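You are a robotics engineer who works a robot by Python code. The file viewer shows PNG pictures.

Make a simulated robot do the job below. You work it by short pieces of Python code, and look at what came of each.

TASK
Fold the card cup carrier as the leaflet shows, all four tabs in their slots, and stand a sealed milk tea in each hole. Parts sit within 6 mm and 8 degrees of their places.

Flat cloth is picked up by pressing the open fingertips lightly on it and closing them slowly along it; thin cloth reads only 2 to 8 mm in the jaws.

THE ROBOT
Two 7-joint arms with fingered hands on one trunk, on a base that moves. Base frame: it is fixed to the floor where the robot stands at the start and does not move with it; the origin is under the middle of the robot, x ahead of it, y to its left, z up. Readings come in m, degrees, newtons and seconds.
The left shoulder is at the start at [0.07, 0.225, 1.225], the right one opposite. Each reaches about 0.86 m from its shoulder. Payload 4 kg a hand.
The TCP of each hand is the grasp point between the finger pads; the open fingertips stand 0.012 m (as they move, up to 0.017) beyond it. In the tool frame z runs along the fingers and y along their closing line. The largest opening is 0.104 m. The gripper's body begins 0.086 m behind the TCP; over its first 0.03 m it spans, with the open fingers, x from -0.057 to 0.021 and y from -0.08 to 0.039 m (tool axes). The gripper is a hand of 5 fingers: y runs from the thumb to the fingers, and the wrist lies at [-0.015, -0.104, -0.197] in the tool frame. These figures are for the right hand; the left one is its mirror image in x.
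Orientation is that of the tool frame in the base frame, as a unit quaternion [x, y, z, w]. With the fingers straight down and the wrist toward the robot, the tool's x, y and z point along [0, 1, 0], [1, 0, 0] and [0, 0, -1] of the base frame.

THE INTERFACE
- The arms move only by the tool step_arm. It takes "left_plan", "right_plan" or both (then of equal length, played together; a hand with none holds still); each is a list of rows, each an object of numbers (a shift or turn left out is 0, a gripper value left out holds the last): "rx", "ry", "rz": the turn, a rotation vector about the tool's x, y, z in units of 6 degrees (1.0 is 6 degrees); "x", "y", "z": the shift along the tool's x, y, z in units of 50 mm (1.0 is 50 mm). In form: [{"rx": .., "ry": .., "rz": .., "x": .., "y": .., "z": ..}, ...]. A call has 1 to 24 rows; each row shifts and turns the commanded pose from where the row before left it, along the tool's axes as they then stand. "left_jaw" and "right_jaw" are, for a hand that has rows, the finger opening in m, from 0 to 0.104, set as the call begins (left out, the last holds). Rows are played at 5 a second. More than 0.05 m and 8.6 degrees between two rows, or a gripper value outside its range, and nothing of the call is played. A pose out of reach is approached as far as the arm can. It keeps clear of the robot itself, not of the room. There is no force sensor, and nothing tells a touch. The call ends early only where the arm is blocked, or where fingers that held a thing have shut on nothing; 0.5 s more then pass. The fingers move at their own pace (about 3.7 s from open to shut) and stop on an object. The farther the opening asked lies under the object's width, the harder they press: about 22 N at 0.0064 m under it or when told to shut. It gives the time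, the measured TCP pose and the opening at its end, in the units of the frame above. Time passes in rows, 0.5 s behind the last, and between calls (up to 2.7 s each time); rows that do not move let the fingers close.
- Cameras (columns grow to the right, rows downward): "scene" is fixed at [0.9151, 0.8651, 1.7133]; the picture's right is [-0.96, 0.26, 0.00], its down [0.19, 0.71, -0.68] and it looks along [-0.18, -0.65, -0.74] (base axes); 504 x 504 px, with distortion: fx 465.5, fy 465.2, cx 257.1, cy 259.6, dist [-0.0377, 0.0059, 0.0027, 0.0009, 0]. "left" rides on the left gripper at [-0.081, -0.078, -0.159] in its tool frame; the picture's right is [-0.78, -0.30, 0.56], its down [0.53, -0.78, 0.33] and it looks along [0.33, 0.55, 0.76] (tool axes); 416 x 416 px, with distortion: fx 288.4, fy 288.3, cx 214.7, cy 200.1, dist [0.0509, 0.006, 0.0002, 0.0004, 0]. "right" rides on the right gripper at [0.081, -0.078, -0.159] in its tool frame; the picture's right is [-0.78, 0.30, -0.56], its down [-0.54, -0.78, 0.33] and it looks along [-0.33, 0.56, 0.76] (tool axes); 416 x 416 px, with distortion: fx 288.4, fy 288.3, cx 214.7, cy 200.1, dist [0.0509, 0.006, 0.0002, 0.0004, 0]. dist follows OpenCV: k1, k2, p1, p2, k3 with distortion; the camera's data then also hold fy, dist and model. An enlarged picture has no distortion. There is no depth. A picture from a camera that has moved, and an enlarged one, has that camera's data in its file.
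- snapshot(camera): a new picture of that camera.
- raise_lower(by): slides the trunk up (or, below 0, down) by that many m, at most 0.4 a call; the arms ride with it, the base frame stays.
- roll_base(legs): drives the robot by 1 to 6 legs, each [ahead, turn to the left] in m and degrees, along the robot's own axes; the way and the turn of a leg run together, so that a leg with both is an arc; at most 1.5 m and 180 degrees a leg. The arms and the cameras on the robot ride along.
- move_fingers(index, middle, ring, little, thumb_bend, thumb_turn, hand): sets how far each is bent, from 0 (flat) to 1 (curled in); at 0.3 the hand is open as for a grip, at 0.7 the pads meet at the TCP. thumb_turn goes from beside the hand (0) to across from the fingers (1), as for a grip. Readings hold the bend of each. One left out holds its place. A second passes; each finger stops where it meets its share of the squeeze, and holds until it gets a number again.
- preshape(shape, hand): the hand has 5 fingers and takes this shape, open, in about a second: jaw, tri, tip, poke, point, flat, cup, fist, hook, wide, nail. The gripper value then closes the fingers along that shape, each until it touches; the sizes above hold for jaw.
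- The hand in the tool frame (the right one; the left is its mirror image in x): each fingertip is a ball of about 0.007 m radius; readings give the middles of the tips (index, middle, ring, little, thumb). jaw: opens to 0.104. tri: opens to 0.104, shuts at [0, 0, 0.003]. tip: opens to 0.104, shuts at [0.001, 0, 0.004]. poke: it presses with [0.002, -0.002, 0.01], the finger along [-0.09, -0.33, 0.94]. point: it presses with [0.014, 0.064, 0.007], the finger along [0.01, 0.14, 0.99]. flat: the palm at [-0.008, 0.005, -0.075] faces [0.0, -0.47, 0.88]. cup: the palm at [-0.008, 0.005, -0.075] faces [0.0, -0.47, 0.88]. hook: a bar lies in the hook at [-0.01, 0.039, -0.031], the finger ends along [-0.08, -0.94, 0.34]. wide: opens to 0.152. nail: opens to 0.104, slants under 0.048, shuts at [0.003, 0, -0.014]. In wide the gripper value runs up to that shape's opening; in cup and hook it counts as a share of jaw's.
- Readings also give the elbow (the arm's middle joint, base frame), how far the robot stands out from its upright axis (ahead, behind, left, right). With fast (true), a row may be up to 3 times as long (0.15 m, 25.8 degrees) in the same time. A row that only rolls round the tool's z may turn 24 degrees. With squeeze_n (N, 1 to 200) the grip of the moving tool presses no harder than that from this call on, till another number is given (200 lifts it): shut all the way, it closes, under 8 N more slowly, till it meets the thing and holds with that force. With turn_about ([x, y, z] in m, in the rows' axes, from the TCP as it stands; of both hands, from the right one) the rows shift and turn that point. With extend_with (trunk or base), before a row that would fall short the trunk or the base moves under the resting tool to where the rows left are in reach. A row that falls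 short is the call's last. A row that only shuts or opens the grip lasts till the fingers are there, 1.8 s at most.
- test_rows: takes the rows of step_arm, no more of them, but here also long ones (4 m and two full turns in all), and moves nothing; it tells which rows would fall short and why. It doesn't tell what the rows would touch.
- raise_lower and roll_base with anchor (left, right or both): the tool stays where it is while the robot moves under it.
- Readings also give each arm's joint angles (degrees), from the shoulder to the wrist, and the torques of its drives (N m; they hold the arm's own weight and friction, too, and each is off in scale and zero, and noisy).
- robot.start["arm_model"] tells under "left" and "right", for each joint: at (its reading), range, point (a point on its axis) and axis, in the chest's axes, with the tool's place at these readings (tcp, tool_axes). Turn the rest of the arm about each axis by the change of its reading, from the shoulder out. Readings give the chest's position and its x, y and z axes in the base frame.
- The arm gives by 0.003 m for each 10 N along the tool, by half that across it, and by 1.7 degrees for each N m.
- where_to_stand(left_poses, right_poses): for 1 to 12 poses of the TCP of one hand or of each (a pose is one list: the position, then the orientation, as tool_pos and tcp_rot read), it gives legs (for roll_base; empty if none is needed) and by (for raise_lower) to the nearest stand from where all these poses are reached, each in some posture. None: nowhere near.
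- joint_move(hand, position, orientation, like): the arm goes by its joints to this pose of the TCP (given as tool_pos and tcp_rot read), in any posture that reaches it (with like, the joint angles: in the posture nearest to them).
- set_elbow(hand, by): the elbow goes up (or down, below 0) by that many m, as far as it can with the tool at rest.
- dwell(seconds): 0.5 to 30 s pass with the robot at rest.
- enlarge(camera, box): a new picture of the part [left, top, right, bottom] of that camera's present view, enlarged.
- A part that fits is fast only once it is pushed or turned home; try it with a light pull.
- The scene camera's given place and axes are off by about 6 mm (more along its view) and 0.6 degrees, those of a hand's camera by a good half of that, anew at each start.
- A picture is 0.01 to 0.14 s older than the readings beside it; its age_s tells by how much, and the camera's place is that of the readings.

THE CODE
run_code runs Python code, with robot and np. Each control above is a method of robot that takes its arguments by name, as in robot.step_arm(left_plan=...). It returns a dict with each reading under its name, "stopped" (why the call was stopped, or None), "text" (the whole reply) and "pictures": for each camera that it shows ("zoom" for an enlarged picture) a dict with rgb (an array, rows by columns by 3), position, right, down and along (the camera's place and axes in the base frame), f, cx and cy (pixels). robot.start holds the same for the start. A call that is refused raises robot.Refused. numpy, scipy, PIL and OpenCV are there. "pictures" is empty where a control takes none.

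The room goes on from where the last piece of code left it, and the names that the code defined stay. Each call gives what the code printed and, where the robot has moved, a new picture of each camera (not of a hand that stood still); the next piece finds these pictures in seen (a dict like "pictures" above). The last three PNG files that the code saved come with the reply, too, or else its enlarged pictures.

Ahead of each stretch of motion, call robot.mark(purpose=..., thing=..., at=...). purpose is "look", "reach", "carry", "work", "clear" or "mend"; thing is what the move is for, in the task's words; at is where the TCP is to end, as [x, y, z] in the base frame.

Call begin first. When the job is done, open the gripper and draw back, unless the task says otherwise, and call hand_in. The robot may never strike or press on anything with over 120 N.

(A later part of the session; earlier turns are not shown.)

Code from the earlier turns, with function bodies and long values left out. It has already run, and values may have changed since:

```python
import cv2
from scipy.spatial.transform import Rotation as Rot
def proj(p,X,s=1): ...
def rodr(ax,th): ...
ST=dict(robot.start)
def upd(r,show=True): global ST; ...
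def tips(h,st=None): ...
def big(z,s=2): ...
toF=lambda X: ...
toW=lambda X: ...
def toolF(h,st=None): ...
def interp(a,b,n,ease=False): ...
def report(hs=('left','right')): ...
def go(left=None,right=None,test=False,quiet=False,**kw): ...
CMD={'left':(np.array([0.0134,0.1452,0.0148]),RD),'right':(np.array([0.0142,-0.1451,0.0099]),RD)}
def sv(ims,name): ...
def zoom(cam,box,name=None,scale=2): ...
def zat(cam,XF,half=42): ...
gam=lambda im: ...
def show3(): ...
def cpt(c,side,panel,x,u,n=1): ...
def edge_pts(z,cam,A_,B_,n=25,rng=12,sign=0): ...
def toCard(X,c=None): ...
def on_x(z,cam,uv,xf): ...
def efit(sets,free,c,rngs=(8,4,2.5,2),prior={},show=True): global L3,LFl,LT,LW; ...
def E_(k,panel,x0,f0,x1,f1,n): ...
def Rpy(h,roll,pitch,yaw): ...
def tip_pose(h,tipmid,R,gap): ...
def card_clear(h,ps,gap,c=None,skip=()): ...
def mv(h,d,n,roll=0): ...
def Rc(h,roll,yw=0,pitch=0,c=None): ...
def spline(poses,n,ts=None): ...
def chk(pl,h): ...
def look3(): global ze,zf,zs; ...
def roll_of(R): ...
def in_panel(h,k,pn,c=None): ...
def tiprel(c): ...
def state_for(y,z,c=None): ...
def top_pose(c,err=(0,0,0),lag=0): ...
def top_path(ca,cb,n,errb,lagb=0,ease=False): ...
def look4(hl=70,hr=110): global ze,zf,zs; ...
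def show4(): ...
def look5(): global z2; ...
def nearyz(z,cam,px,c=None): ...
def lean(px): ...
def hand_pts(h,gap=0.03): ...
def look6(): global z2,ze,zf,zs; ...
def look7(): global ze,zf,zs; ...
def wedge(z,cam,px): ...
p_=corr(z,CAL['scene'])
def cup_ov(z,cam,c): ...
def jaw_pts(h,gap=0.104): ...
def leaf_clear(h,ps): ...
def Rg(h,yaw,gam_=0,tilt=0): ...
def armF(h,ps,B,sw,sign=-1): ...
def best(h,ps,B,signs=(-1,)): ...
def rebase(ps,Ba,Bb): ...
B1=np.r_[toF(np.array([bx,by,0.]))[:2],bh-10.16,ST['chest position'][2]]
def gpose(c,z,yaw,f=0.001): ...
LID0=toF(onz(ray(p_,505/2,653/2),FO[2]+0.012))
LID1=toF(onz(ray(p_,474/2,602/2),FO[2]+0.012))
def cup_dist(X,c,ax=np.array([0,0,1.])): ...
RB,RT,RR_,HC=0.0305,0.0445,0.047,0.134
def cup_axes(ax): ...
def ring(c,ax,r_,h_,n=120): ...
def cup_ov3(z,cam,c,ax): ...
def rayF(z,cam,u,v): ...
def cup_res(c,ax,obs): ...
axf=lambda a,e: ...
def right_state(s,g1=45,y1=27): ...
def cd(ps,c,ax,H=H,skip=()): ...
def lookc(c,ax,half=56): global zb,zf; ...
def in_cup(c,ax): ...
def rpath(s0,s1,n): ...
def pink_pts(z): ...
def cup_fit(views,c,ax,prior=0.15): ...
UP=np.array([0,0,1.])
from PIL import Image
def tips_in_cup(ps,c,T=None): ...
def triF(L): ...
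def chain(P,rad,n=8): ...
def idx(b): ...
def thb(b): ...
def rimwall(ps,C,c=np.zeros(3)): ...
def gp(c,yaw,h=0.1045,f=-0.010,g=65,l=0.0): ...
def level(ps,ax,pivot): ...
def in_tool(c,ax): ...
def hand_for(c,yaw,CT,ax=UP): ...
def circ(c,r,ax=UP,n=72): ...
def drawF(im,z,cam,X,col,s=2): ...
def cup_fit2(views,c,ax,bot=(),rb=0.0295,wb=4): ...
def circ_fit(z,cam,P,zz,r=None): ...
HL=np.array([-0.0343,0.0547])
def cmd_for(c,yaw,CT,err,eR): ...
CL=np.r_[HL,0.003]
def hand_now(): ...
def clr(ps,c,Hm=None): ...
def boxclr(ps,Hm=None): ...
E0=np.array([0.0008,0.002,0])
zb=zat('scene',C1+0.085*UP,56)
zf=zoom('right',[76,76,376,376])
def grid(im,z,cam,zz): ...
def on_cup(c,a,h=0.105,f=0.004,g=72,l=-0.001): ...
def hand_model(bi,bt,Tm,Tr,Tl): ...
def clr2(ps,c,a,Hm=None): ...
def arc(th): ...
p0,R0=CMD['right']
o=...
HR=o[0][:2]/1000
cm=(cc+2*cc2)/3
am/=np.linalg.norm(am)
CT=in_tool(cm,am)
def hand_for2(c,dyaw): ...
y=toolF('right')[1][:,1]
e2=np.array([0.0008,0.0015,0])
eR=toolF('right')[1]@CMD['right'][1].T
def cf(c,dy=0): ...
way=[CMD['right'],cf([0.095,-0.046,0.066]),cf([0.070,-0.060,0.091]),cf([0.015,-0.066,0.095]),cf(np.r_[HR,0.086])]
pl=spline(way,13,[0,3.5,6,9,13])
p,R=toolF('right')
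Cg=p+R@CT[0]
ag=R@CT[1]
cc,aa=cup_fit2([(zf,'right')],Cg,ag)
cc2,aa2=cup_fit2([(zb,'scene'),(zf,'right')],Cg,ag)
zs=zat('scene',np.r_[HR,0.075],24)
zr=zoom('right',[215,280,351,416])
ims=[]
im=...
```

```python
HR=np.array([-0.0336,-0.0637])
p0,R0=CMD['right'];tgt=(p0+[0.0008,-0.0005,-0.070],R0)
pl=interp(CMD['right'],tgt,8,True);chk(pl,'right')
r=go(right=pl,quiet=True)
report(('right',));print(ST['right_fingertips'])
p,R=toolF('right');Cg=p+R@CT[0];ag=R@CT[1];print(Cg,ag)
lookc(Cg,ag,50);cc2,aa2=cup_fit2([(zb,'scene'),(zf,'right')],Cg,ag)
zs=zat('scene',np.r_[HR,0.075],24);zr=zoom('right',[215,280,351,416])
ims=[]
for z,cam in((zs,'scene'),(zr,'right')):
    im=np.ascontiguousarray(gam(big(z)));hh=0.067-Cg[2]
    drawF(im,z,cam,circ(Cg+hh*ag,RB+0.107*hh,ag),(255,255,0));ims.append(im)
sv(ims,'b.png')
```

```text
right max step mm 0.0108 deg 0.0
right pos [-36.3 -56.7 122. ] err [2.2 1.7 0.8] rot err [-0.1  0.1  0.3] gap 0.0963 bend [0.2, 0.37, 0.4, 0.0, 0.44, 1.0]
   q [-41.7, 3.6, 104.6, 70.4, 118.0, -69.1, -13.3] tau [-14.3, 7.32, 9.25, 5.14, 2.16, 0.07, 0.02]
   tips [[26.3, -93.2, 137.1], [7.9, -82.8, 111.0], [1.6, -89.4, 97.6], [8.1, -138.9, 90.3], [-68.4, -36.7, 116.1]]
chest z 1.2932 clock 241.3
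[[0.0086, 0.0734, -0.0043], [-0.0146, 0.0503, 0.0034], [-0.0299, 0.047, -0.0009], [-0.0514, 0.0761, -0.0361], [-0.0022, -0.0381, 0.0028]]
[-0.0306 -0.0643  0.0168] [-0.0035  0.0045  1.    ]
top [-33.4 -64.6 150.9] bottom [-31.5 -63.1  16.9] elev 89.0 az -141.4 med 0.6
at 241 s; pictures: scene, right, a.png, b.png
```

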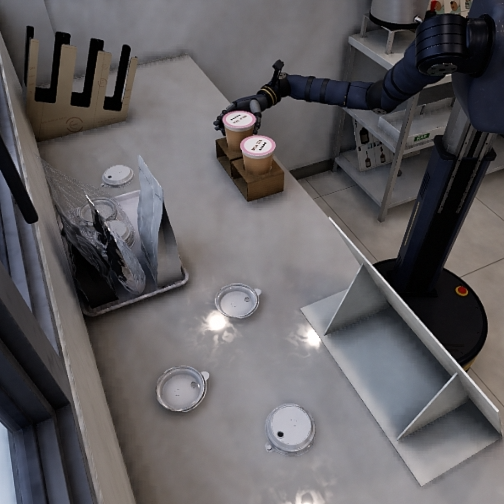

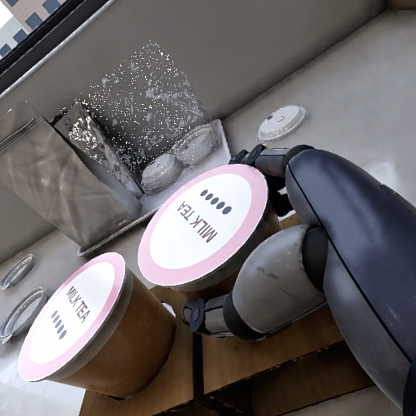

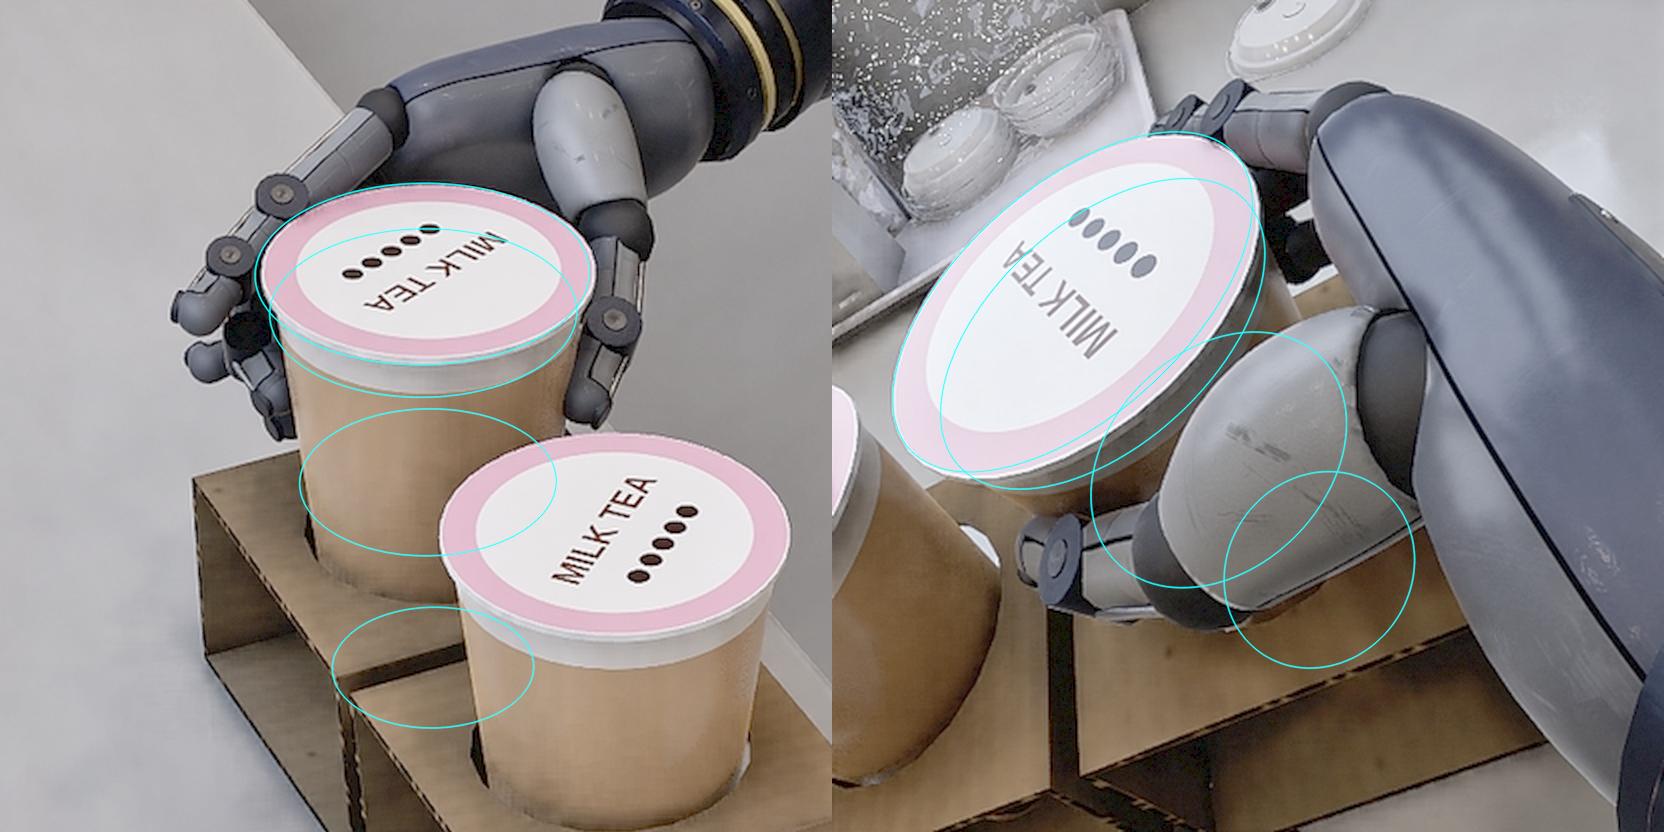

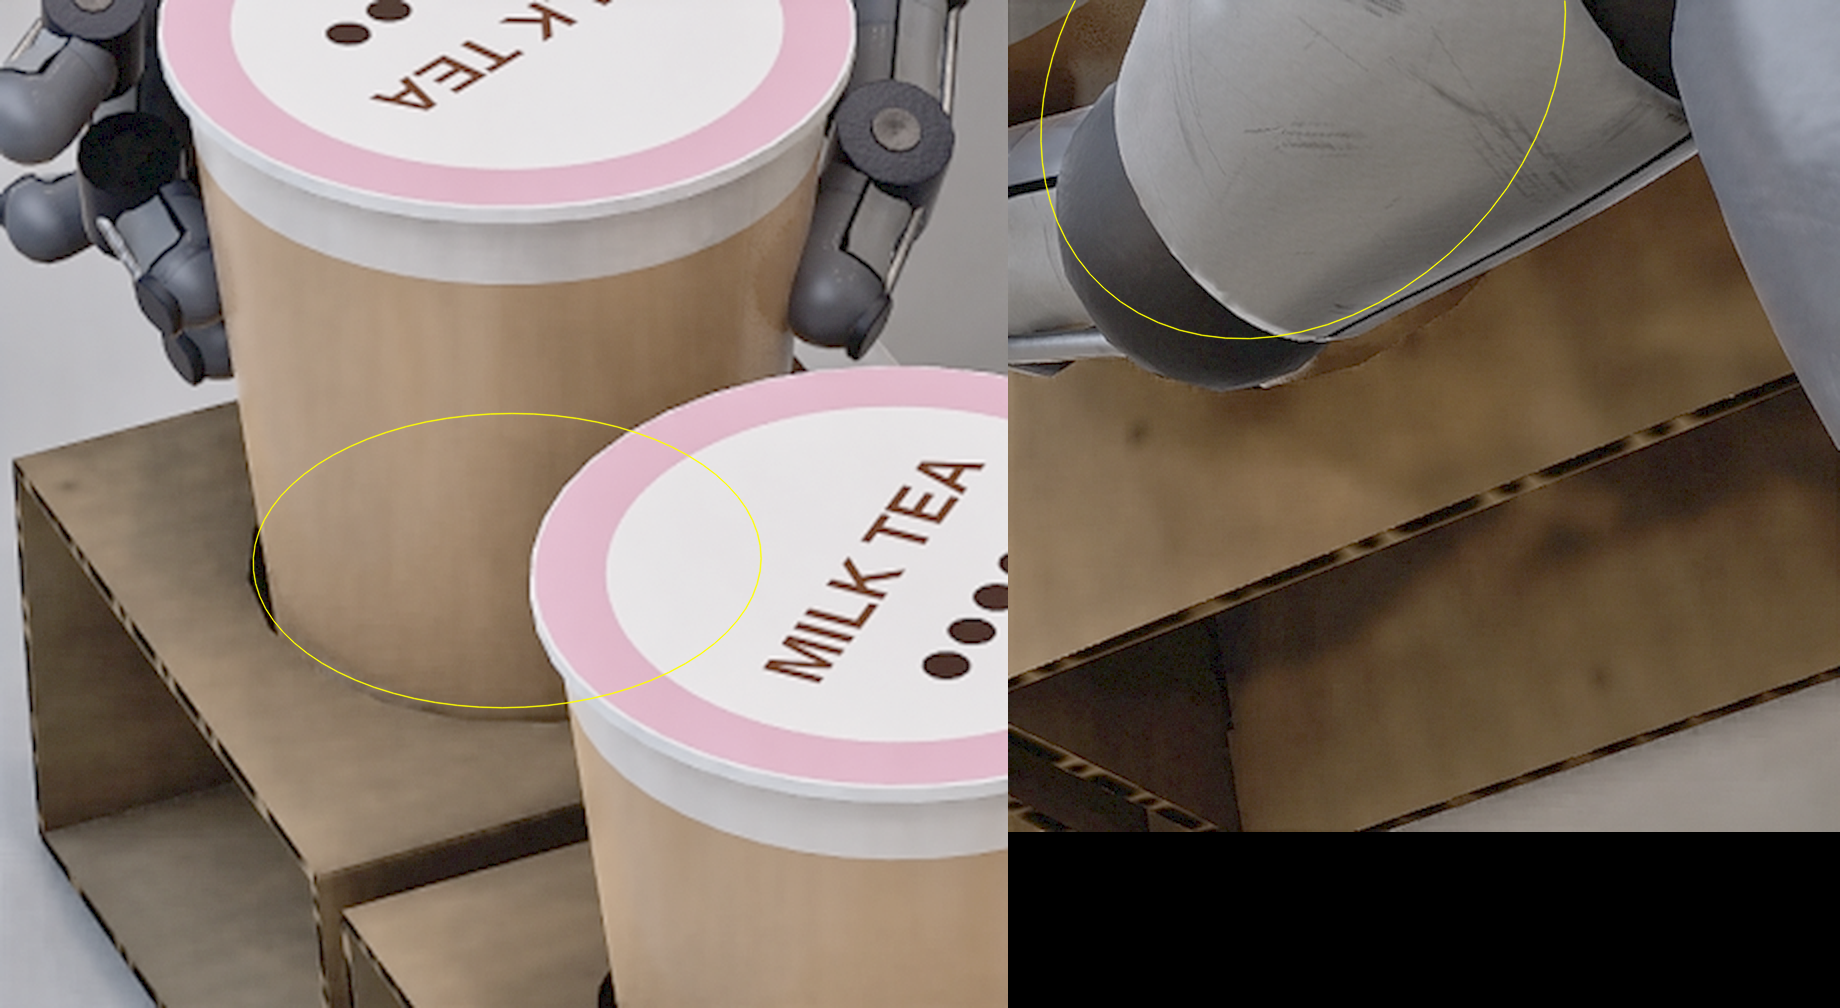

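```python
p0,R0=CMD['right']
pl=[(p0+np.array(d)/1000,R0) for d in([-0.6,0,-4],[-1,0,-9],[-1,0,-12.5],[-1,0,-14.5])]
r=go(right=pl,quiet=True)
report(('right',));print(ST['right_fingertips'])
p,R=toolF('right');Cg=p+R@CT[0];ag=R@CT[1];print(Cg,ag)
lookc(Cg,ag,50);cc2,aa2=cup_fit2([(zb,'scene'),(zf,'right')],Cg,ag)
```

```text
right pos [-37.6 -55.2 108.9] err [1.9 3.3 2.2] rot err [-0.3  0.1  0.3] gap 0.0963 bend [0.2, 0.37, 0.4, 0.0, 0.47, 0.99]
   q [-40.7, 3.8, 104.4, 68.4, 117.9, -69.6, -15.5] tau [-13.58, 5.98, 8.35, 4.49, 1.86, -0.08, -0.03]
   tips [[25.1, -91.5, 124.1], [6.9, -80.8, 98.9], [0.4, -87.9, 84.6], [7.0, -137.4, 77.5], [-67.2, -34.5, 103.0]]
chest z 1.2932 clock 242.5
[[0.0086, 0.0734, -0.0043], [-0.0135, 0.0504, 0.0036], [-0.0299, 0.047, -0.0009], [-0.0514, 0.0761, -0.0361], [-0.0017, -0.0363, 0.0045]]
[-0.0318 -0.0631  0.0038] [-0.0033  0.0077  1.    ]
top [-33.8 -61.8 138.1] bottom [-33.2 -62.3   4.2] elev 89.7 az 142.4 med 0.49
at 242 s; pictures: scene, right, a.png
```

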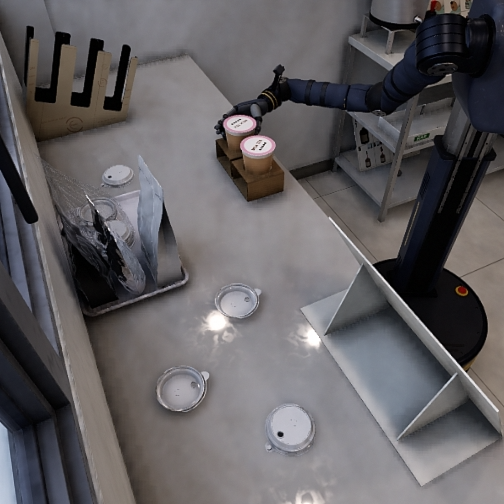

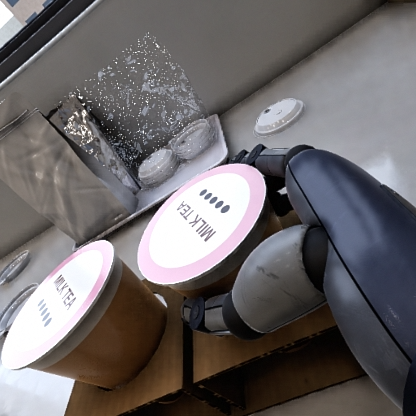

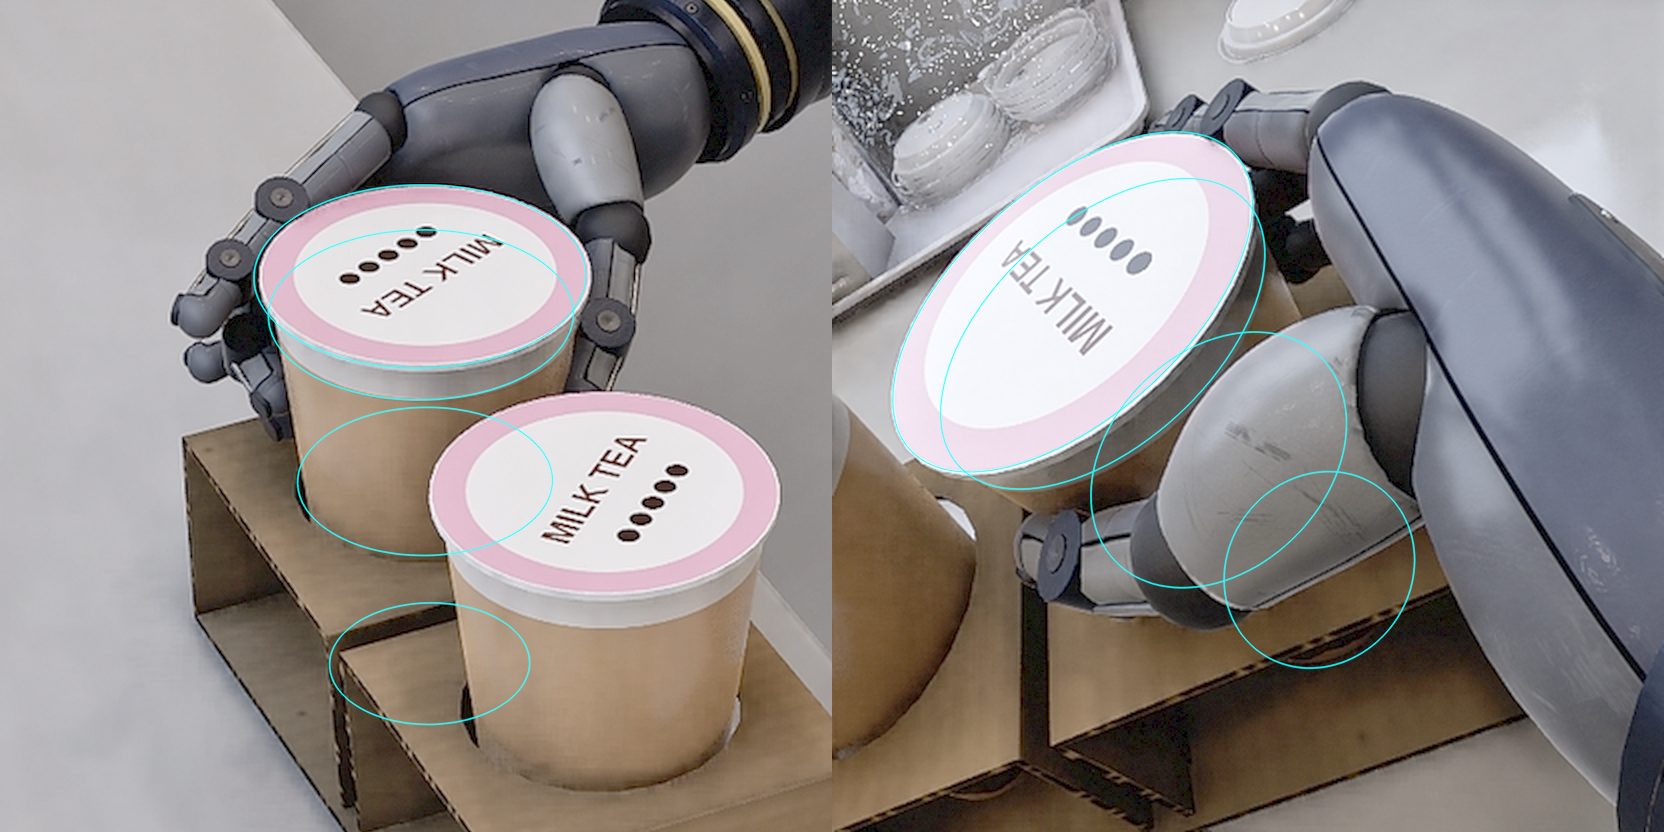

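```python
robot.mark(purpose='clear',thing='second sealed milk tea',at=toW(np.array([-0.06,-0.11,0.15])).tolist())
r=upd(robot.move_fingers(index=.14,middle=.26,ring=.26,thumb_bend=.2,thumb_turn=1,hand='right'),False)
report(('right',));print(ST['right_fingertips'])
CR=np.r_[HR,0.003];in_cup(CR,UP)
lookc(CR,UP,50);cc2,aa2=cup_fit2([(zb,'scene'),(zf,'right')],CR,UP)
zl=zat('scene',np.r_[np.array(LID1)[:2]+[0,0.03],0.005],52);im=np.ascontiguousarray(gam(big(zl)))
drawF(im,zl,'scene',circ(np.r_[np.array(LID1)[:2],0.015],0.046),(255,0,255));drawF(im,zl,'scene',circ(np.r_[np.array(LID0)[:2],0.015],0.046),(0,255,0))
s0=robot.start['pictures']['scene']['rgb'];u,v=proj(p_,toW(np.array([[0.19,0.449,0.005]])),1)[0]
crop=Image.fromarray(s0).crop((int(u-52),int(v-52),int(u+52),int(v+52))).resize((1008,1008),Image.BICUBIC)
sv([im,gam(np.array(crop))],'b.png');print(LID0,LID1)
```

```text
right pos [-38.8 -55.4 105.6] err [ 0.7  3.1 -1.1] rot err [-0.3  0.1  0.3] gap 0.1353 bend [0.12, 0.26, 0.26, 0.0, 0.23, 0.97]
   q [-40.6, 4.0, 104.4, 68.0, 117.9, -69.7, -15.8] tau [-13.48, 5.12, 7.1, 3.77, 1.11, -0.02, -0.13]
   tips [[29.4, -99.9, 123.5], [19.4, -87.7, 99.8], [14.9, -96.3, 84.2], [5.7, -137.6, 74.2], [-98.3, -24.4, 100.2]]
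chest z 1.2932 clock 244.4
[[0.009, 0.0824, -0.0092], [-0.0105, 0.0659, 0.0034], [-0.0283, 0.0649, -0.001], [-0.0514, 0.0761, -0.0361], [-0.0006, -0.0673, -0.0016]]
tips (h,lat,fwd,gap to wall) [[120.5, 72.6, -1.2, 22.3], [96.8, 58.0, 4.7, 10.3], [81.2, 58.2, -5.0, 12.2], [71.2, 70.2, -45.6, 38.6], [97.2, -75.7, 3.0, 27.9]]
top [-33.3 -63.2 136.5] bottom [-33.8 -64.2   2.5] elev 89.5 az 63.3 med 0.45
[0.1874 0.4962 0.012 ] [0.19   0.4193 0.012 ]
at 244 s; pictures: scene, right, a.png
```

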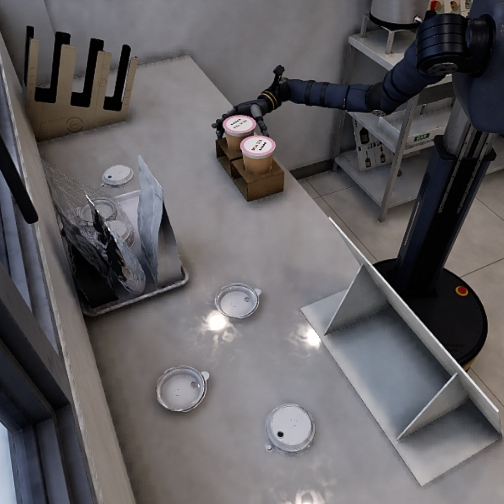

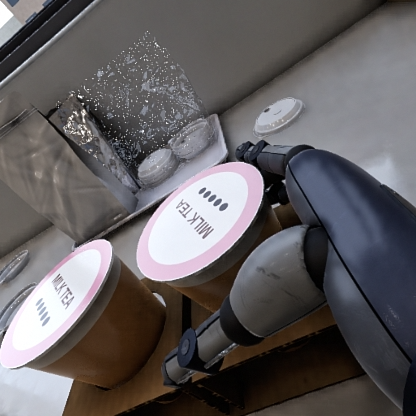

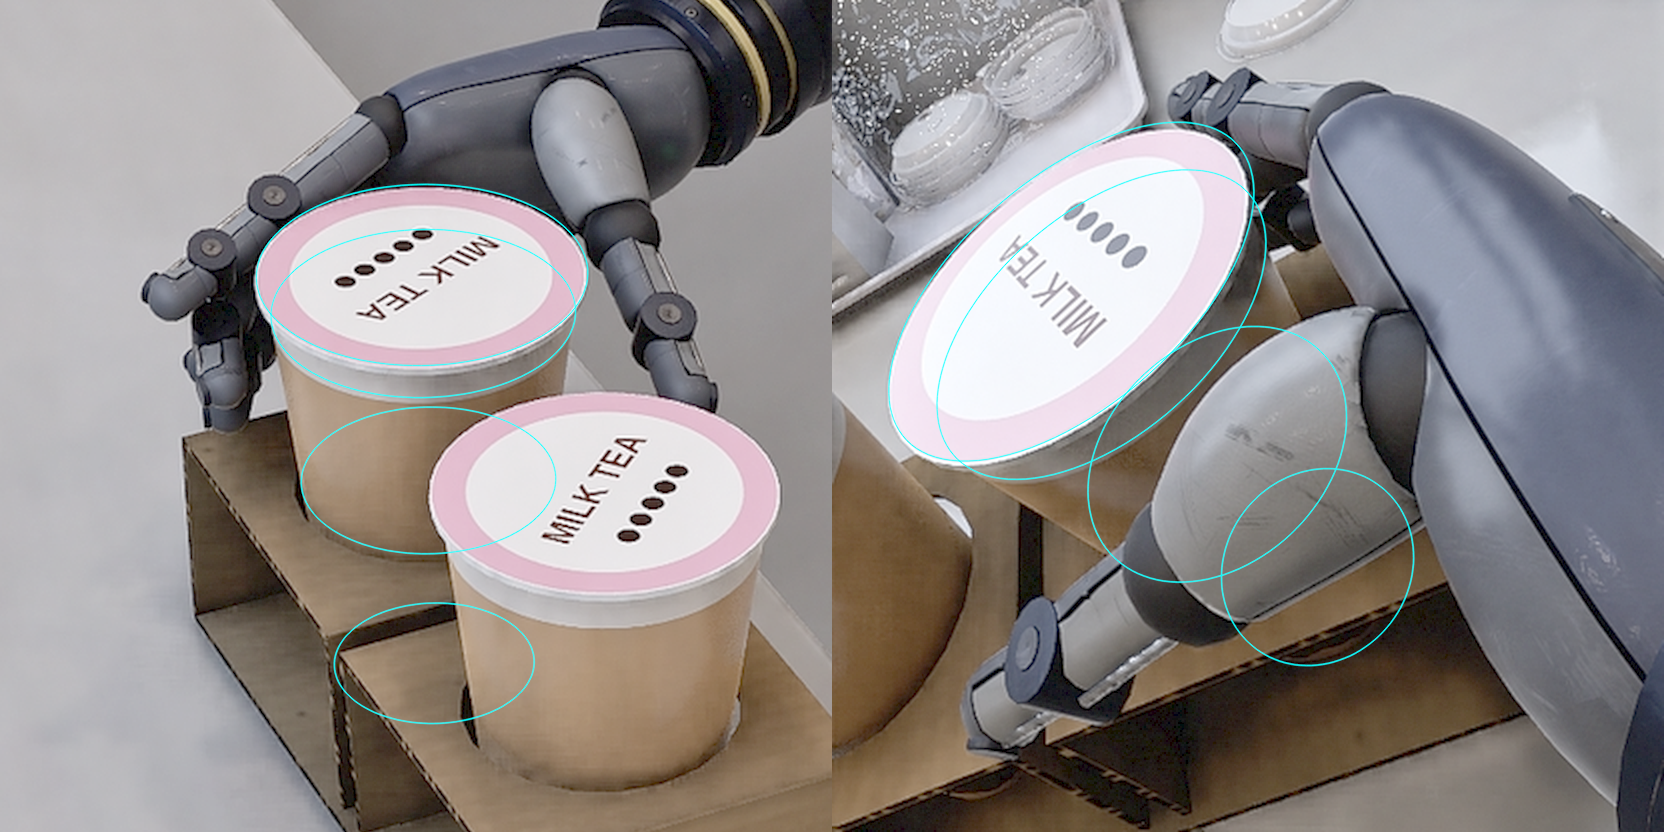

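```python
sv([im,gam(np.array(crop))],'c.png')
```

```text
at 244 s; pictures: none, as the robot has not moved
```

```python
import os;print(os.getcwd(),os.path.getsize('c.png'))
sv([cv2.resize(im,(800,800),interpolation=cv2.INTER_AREA),cv2.resize(gam(np.array(crop)),(800,800),interpolation=cv2.INTER_AREA)],'d.png')
```

```text
/workdir/runs/start0 829534
at 244 s; pictures: d.png
```

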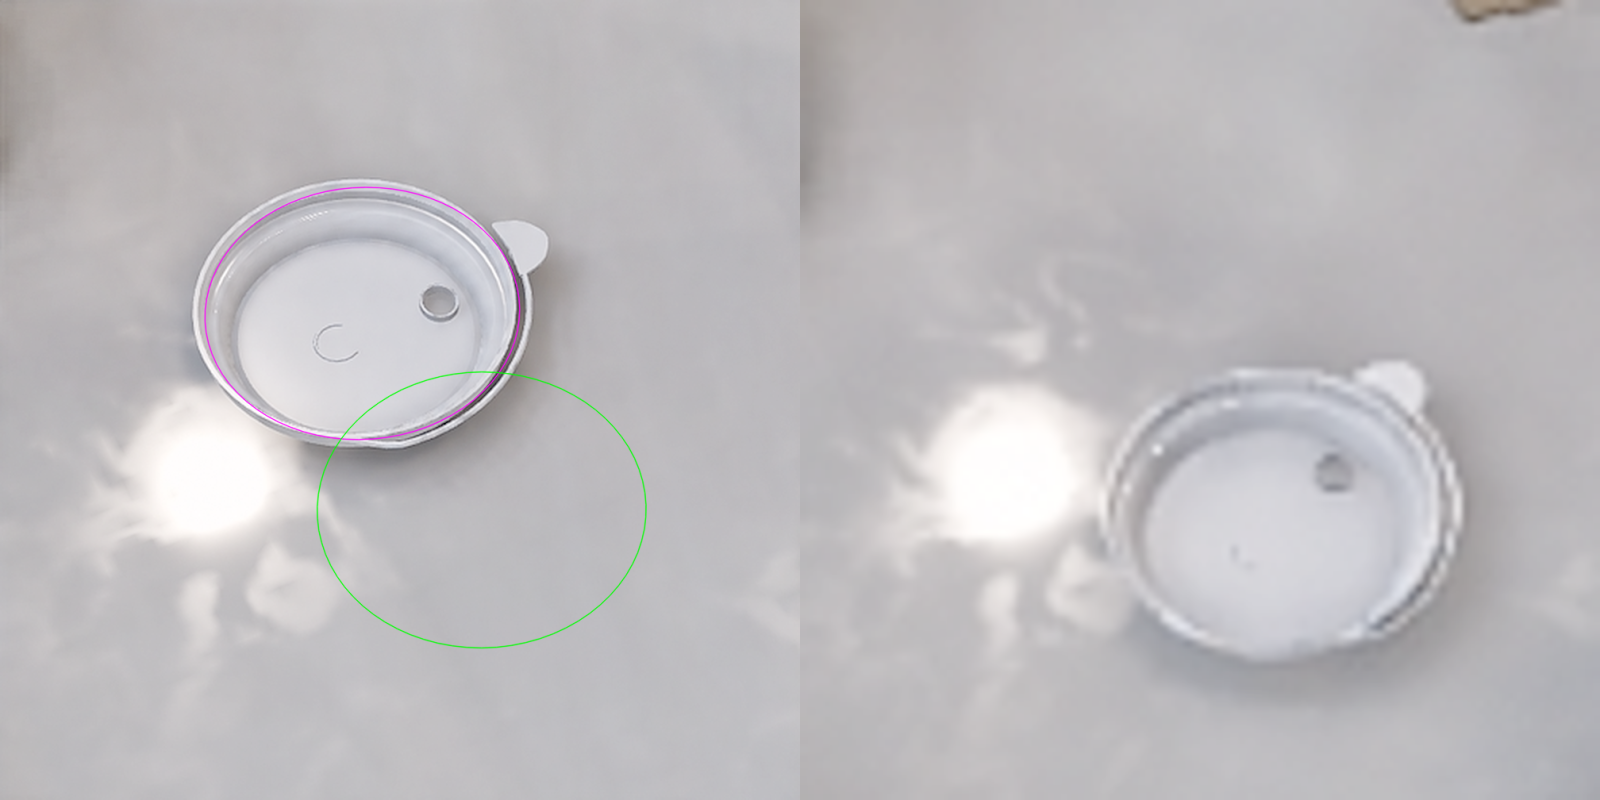

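```python
S=1008/800
print(circ_fit(zl,'scene',[(u*S,v*S) for u,v in[(193,312),(215,245),(280,195),(365,179),(450,196),(533,305),(510,385),(450,432),(385,449),(290,437),(222,388)]],0.017))
print(circ_fit(zl,'scene',[(u*S,v*S) for u,v in[(238,335),(255,285),(300,252),(355,241),(415,252),(470,305),(476,345),(260,392)]],0.002))
print(circ_fit(zl,'scene',[((u-800)*S,v*S) for u,v in[(1103,510),(1130,435),(1190,388),(1280,368),(1420,415),(1462,510),(1440,590),(1370,645),(1285,660),(1200,645),(1130,590)]],0.017))
def on(z,cam,u,v,zz):
    O,D=rayF(z,cam,u,v);return O+D*(zz-O[2])/D[2]
print(on(zl,'scene',440*S,301*S,0.004),on(zl,'scene',525*S,243*S,0.017),on(zl,'scene',534*S,472*S,0.004),on(zl,'scene',598*S,382*S,0.017))
L1=np.array([0.190,0.419]);L0=np.array([0.1874,0.4962])
for g in(5,15,25):
    for y in(-35,-10,15,28,40):
        a=(np.r_[L1,0.02],Rg('right',y,g));b=(np.r_[L0,0.02],Rg('right',y+27,g))
        print(g,y,best('right',a,B1),best('right',b,B1),round(leaf_clear('right',a),3),round(leaf_clear('right',b),3))
```

```text
(array([190. , 421.3,  49.7]), np.float64(1.0))
(array([191.4, 417.9,  35.1]), np.float64(0.6))
(array([187.7, 499. ,  49.6]), np.float64(1.3))
[0.1648 0.4189 0.004 ] [0.137  0.4191 0.017 ] [0.1659 0.4859 0.004 ] [0.1398 0.4737 0.017 ]
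5 -35 [(39, 90, 44, 77)] [(53, 90, 24, 76)] 0.031 0.017
5 -10 [(55, 90, 71, 82)] [(68, 90, 61, 76)] 0.059 0.049
5 15 [(56, 60, 115, 81)] [(67, 90, 104, 69)] 0.074 0.058
5 28 [(57, 45, 139, 78)] [(60, 90, 123, 62)] 0.077 0.064
5 40 [(57, 60, 160, 73)] [(52, 90, 134, 54)] 0.087 0.077
15 -35 [(45, 90, 51, 84)] [(62, 90, 42, 80)] 0.038 0.03
15 -10 [(55, 60, 98, 85)] [(69, 90, 91, 75)] 0.085 0.07
15 15 [(59, 45, 149, 79)] [(60, 90, 135, 62)] 0.088 0.075
15 28 [(59, 45, 174, 73)] [(50, 90, 147, 52)] 0.099 0.086
15 40 [(58, 60, 192, 65)] [(36, 90, 145, 38)] 0.112 0.101
25 -35 [(49, 75, 66, 88)] [(62, 90, 65, 82)] 0.053 0.052
25 -10 [(55, 45, 126, 86)] [(66, 45, 122, 72)] 0.092 0.077
25 15 [(57, 45, 182, 75)] [(51, 75, 161, 53)] 0.111 0.098
25 28 [(60, 45, 204, 66)] [(35, 90, 159, 37)] 0.126 0.113
25 40 [(54, 75, 221, 56)] [] 0.141 0.128
at 244 s; pictures: none, as the robot has not moved
```

```python
HN=hand_now();p0,R0=CMD['right'];e0=toolF('right')[0]-p0
fw=np.array([np.cos(np.radians(61)),np.sin(np.radians(61)),0]);la=np.cross(fw,UP)
def lidpose(c,yaw,z,g=10):
    R=Rg('right',yaw,g);return (np.r_[c,z]-R@np.array([-0.0015,0,0.003]),R)
L1=np.array([0.190,0.420]);PL=lidpose(L1,27,0.062)
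mid=interp((p0,R0),PL,20)
way=[(p0,R0),(p0-0.022*fw+0.004*la+[0,0,0.010],R0),(p0-0.052*fw+0.008*la+[0,0,0.048],mid[0][1]),(np.array([-0.045,-0.098,0.205]),mid[2][1])]
pa=spline(way,7,[0,2.5,5,7]);chk(pa,'right')
way=[pa[-1],(np.array([0.02,-0.02,0.228]),mid[5][1]),(np.array([0.095,0.18,0.20]),mid[12][1]),(np.array([0.160,0.365,0.12]),mid[18][1]),(PL[0]-E0,PL[1])]
pb=spline(way,19,[0,4,9,14,19])
print(max(np.linalg.norm(b[0]-a[0]) for a,b in zip([pa[-1]]+pb,pb)),np.degrees(max(Rot.from_matrix(a[1].T@b[1]).magnitude() for a,b in zip([pa[-1]]+pb,pb))))
def bagclr(ps):
    X=ps[0]+HN[:,:3]@ps[1].T;d=np.maximum(np.abs(X-[0.37,0.235,0.11])-[0.10,0.085,0.11],0);return round(float((np.linalg.norm(d,axis=1)-HN[:,3]).min())*1000)
for ps in [(p0,R0)]+pa+pb:
    q=(ps[0]+[0.0007,0.003,0],ps[1]);print((q[0]*1000).round(),clr(q,CR),clr(q,CL),boxclr(q),bagclr(q),round(leaf_clear('right',q)*1000),best('right',q,B1))
r=go(right=(pa+pb)[1::2],test=True)
```

```text
right max step mm 0.0303 deg 4.7
0.04883637136060113 6.187577142444461
[-39. -55. 107.] -2 50 11 335 509 [(29, 30, 467, 68)]
[-41. -63. 109.] 4 58 13 342 517 [(29, 30, 471, 66)]
[-44. -72. 114.] 10 66 18 350 526 [(28, 30, 477, 64)]
[-48. -83. 121.] 18 75 26 361 537 [(27, 30, 484, 63)]
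[-54. -97. 136.] 22 89 44 374 554 [(25, 30, 496, 61)]
[ -57. -105.  155.] 29 99 65 379 564 [(24, 30, 506, 61)]
[ -53. -103.  177.] 38 103 87 372 565 [(23, 30, 513, 64)]
[-44. -95. 205.] 57 106 116 356 561 [(22, 30, 519, 68)]
[-28. -82. 215.] 61 97 126 333 549 [(23, 30, 516, 71)]
[-11. -64. 222.] 67 87 137 306 532 [(23, 30, 512, 75)]
[  5. -42. 226.] 71 79 141 276 511 [(24, 30, 506, 79)]
[ 21. -17. 228.] 73 73 142 244 488 [(25, 30, 498, 83)]
[ 36.  14. 226.] 80 70 140 207 460 [(27, 30, 488, 87)]
[ 52.  54. 222.] 99 65 135 165 424 [(29, 30, 475, 93)]
[ 67.  97. 216.] 118 60 129 127 386 [(31, 30, 460, 98)]
[ 81. 142. 208.] 136 70 125 102 347 [(34, 30, 441, 102)]
[ 96. 183. 200.] 160 95 130 86 312 [(34, 30, 405, 104)]
[110. 224. 188.] 184 127 143 67 278 [(34, 30, 360, 105)]
[125. 268. 172.] 212 151 165 50 224 [(34, 30, 309, 104)]
[139. 309. 154.] 244 172 192 34 172 [(36, 45, 259, 102)]
[151. 344. 135.] 275 191 219 20 130 [(42, 45, 219, 98)]
[161. 368. 120.] 295 206 238 24 102 [(46, 45, 192, 95)]
[168. 384. 107.] 309 216 242 35 86 [(47, 45, 175, 92)]
[176. 399.  95.] 321 226 247 45 74 [(48, 45, 161, 88)]
[182. 411.  84.] 332 234 251 53 67 [(50, 45, 151, 86)]
[186. 419.  74.] 338 239 252 57 65 [(51, 60, 145, 83)]
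[189. 422.  65.] 340 239 250 57 67 [(53, 60, 144, 81)]
every row is in reach
right fingertips at the last pose, as now bent (base frame): [[0.848, 0.298, 0.936], [0.846, 0.274, 0.92], [0.856, 0.26, 0.921], [0.883, 0.243, 0.951], [0.734, 0.201, 0.927]]
at 244 s; pictures: scene
```

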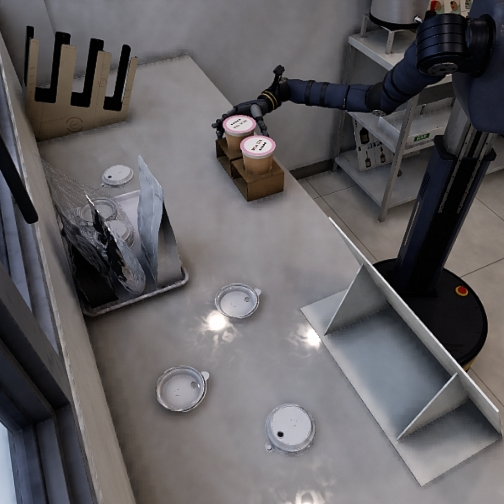

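```python
way=[pa[-1],(np.array([0.012,-0.02,0.222]),mid[5][1]),(np.array([0.078,0.18,0.195]),mid[12][1]),(np.array([0.145,0.368,0.118]),mid[18][1]),(PL[0]-E0,PL[1])]
pb=spline(way,20,[0,4,9,14,19])
robot.mark(purpose='clear',thing='second sealed milk tea',at=toW(pa[-1][0]).tolist())
r=go(right=pa,quiet=True)
zk=zoom('right',[60,120,356,416]);zks=zat('scene',np.array([-0.034,-0.005,0.07]),50)
ck,ak=cup_fit2([(zks,'scene'),(zk,'right')],CR,UP)
if not r['stopped'] and ak[2]>0.998:
    chk(pb,'right');print(min(bagclr(ps) for ps in pb),min(leaf_clear('right',ps) for ps in pb),min(clr(ps,CL) for ps in pb))
    robot.mark(purpose='mend',thing='loose lid that was pushed aside',at=toW(lidpose(L1,27,0.015)[0]).tolist())
    r=go(right=pb,quiet=True)
report(('right',));print(ST['right_fingertips'])
zs=zat('scene',np.r_[L1,0.03],44);zr=zoom('right',[110,140,350,380]);ims=[]
for z,cam in((zs,'scene'),(zr,'right')):
    im=np.ascontiguousarray(gam(big(z)));drawF(im,z,cam,circ(np.r_[L1,0.015],0.0497),(255,0,255));ims.append(im)
sv([ims[0][88:920,88:920],ims[1]],'a.png');sv([gam(big(zks))[88:920,88:920],gam(big(zk))],'b.png')
```

```text
top [-32.5 -62.1 137.4] bottom [-32.3 -62.8   3.4] elev 89.7 az 102.9 med 0.24
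right max step mm 0.0471 deg 5.9
35 0.06411618831434304 54
right pos [188.5 420.9  65.7] err [-0.3  2.   0.5] rot err [0.1 0.1 0. ] gap 0.1333 bend [0.15, 0.26, 0.26, 0.0, 0.2, 0.98]
   q [-15.3, 57.6, 23.8, 80.5, 56.1, -52.1, 20.2] tau [5.59, 12.9, 10.16, 2.43, -0.12, 1.0, -0.06]
   tips [[256.4, 463.5, 75.2], [251.6, 442.2, 60.5], [259.0, 425.4, 61.7], [282.1, 404.7, 92.2], [128.9, 389.5, 67.2]]
chest z 1.2948 clock 250.8
[[0.0087, 0.0799, -0.0082], [-0.0105, 0.0659, 0.0034], [-0.0283, 0.0649, -0.001], [-0.0514, 0.0761, -0.0361], [-0.0006, -0.0673, -0.0016]]
at 251 s; pictures: scene, right, a.png, b.png
```

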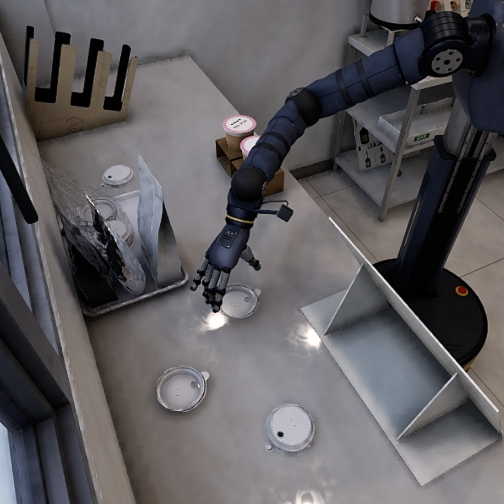

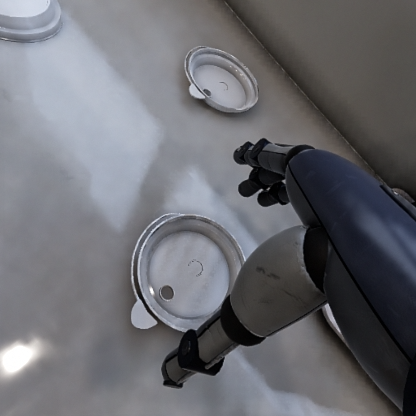

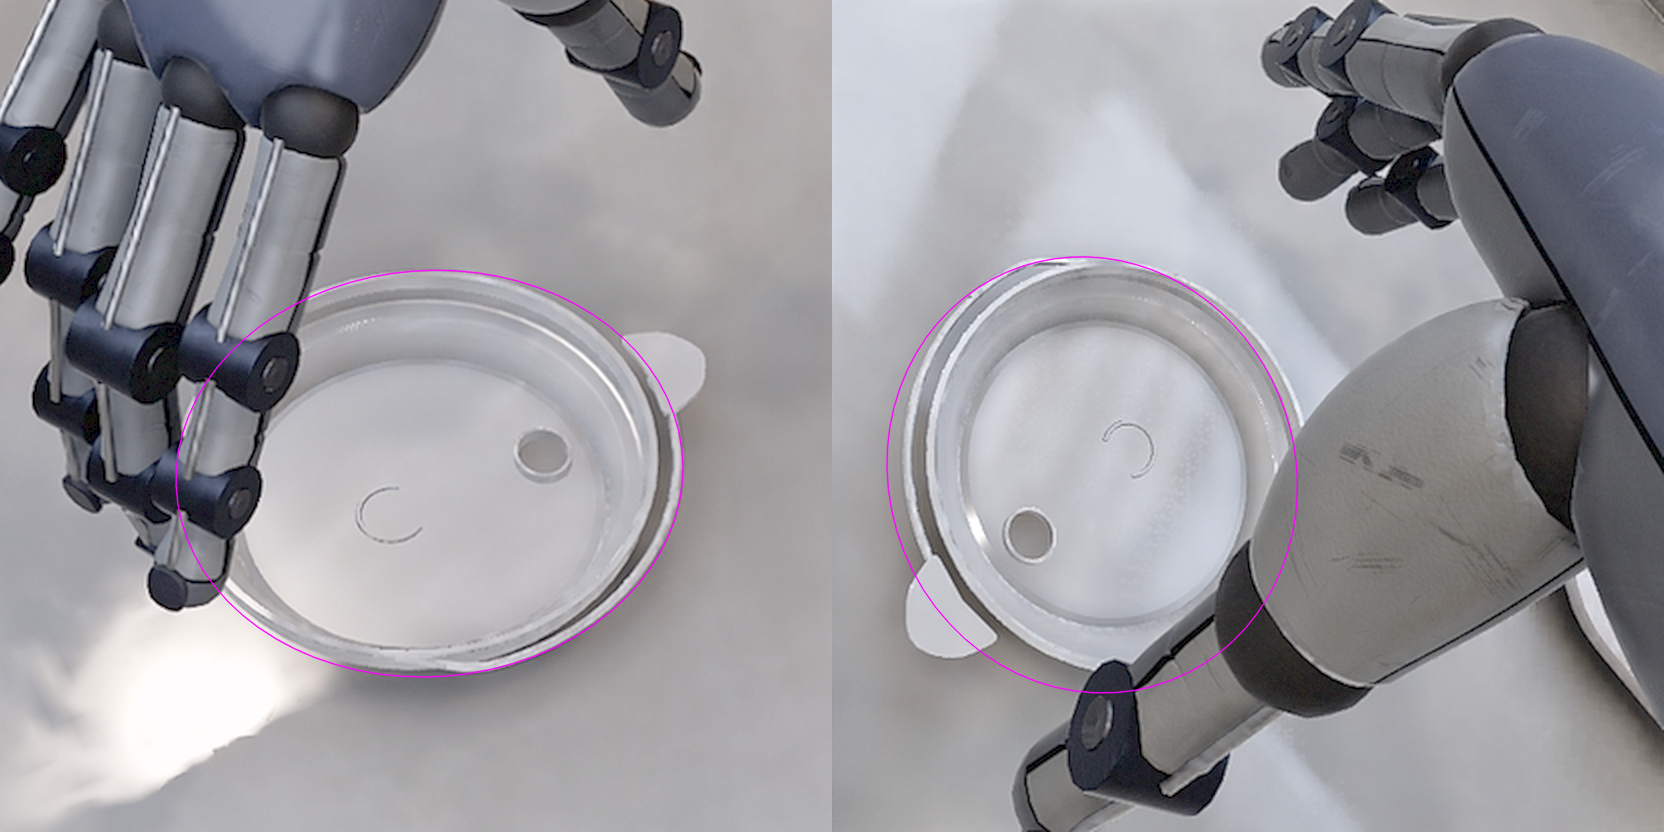

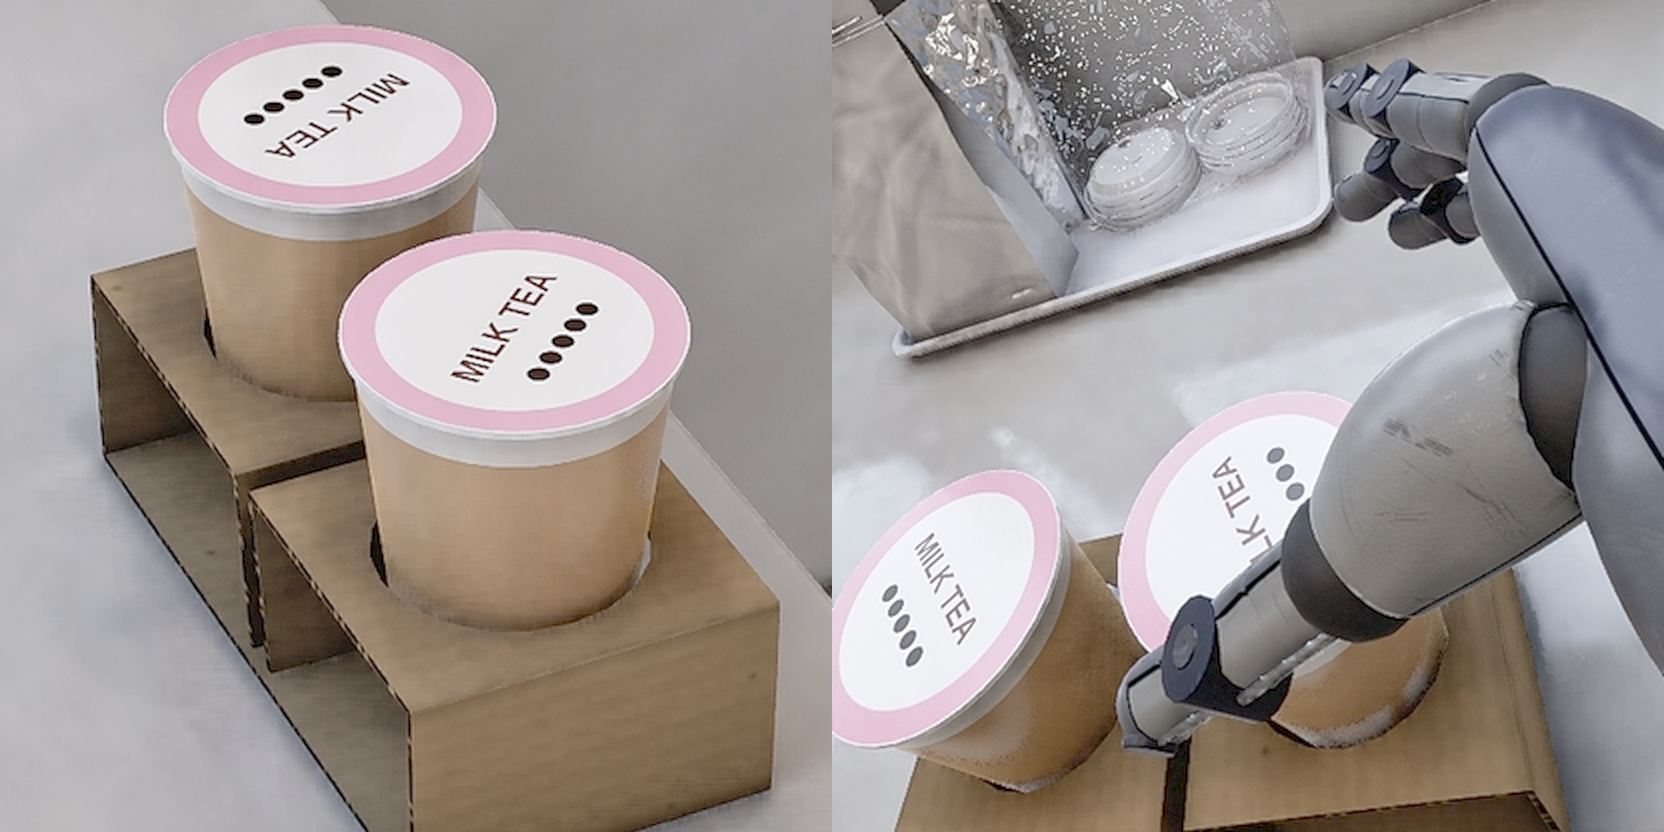

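```python
for nm,(u,v),(a,b) in(('tabA',(620,336),(997,638)),('tabB',(668,414),(933,556)),('hole',(543,450),(1029,535)),('c1',(399,488),(1131,478)),('c2',(422,528),(1103,440))):
    X,e=triF([rayF(zs,'scene',u+88,v+88),rayF(zr,'right',a-832,b)]);print(nm,(X*1000).round(1),np.round(np.array(e)*1000,1))
pr_=[(u-832,v) for u,v in[(903,460),(912,385),(945,320),(990,280),(1040,259),(1110,260),(1180,281),(1245,335),(1285,390),(1302,425),(910,525)]]
ps_=[(u+88,v+88) for u,v in[(310,292),(365,274),(430,270),(500,277),(570,301),(682,460),(672,530),(635,594),(570,645),(470,675),(400,674),(320,660),(250,622)]]
for zz in(0.009,0.012,0.015): print(zz,circ_fit(zr,'right',pr_,zz),circ_fit(zs,'scene',ps_,zz))
```

```text
tabA [144.3 408.   18.5] [1.3 1.3]
tabB [144.  429.   17.6] [1.6 1.6]
hole [166.1 418.5   5.8] [1.3 1.3]
c1 [195.  412.5   2.9] [1.5 1.5]
c2 [195.  423.9   3.6] [1.6 1.6]
0.009 (array([194.8, 418.4,  50.9]), np.float64(1.6)) (array([188.3, 416. ,  50.4]), np.float64(0.8))
0.012 (array([193.5, 418.6,  50.2]), np.float64(1.6)) (array([189.1, 418.1,  50.2]), np.float64(0.8))
0.015 (array([192.2, 418.7,  49.6]), np.float64(1.6)) (array([190. , 420.2,  50.1]), np.float64(0.8))
at 251 s; pictures: none, as the robot has not moved
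```

```python
L1=np.array([0.1912,0.4195]);GLd=lidpose(L1,27,0.0140)
tgt=(GLd[0]-[0,0.002,-0.0007],GLd[1]);pl=interp(CMD['right'],tgt,6,True);chk(pl,'right')
r=go(right=pl,quiet=True,squeeze_n=5)
report(('right',));print(ST['right_fingertips'])
def in_lid(c):
    T=toF(tips('right'));d=T[:,:2]-c;print('gap,az,z',np.c_[(np.linalg.norm(d,axis=1)-0.0498-0.007)*1000,np.degrees(np.arctan2(d[:,1],d[:,0])),T[:,2]*1000].round(1).tolist())
def looklid(c):
    global zs,zr
    zs=zat('scene',np.r_[c,0.03],48);zr=zoom('right',[130,140,370,380]);ims=[]
    for z,cam in((zs,'scene'),(zr,'right')):
        im=np.ascontiguousarray(gam(big(z)));drawF(im,z,cam,circ(np.r_[c,0.016],0.0497),(255,0,255));ims.append(im)
    sv([ims[0][88:920,88:920],ims[1]],'a.png')
in_lid(L1);looklid(L1)
```

```text
right max step mm 0.0096 deg 0.0
right pos [189.6 420.3  19.6] err [-1.2  1.9  1.7] rot err [0.1 0.1 0. ] gap 0.1324 bend [0.15, 0.26, 0.26, 0.0, 0.2, 0.98]
   q [-11.6, 54.6, 18.9, 74.6, 55.3, -47.0, 16.7] tau [6.46, 12.96, 8.9, 2.12, -0.09, 0.98, -0.11]
   tips [[257.5, 462.9, 29.1], [252.7, 441.6, 14.4], [260.1, 424.8, 15.6], [283.3, 404.1, 46.1], [130.0, 389.4, 20.3]]
chest z 1.2948 clock 252.5
[[0.0087, 0.0799, -0.0082], [-0.0105, 0.0659, 0.0034], [-0.0283, 0.0649, -0.001], [-0.0514, 0.0761, -0.0361], [-0.0003, -0.0671, -0.0008]]
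gap,az,z [[22.5, 33.2, 29.1], [8.5, 19.7, 14.4], [12.3, 4.4, 15.6], [36.5, -9.5, 46.1], [11.4, -153.8, 20.3]]
at 252 s; pictures: scene, right, a.png
```

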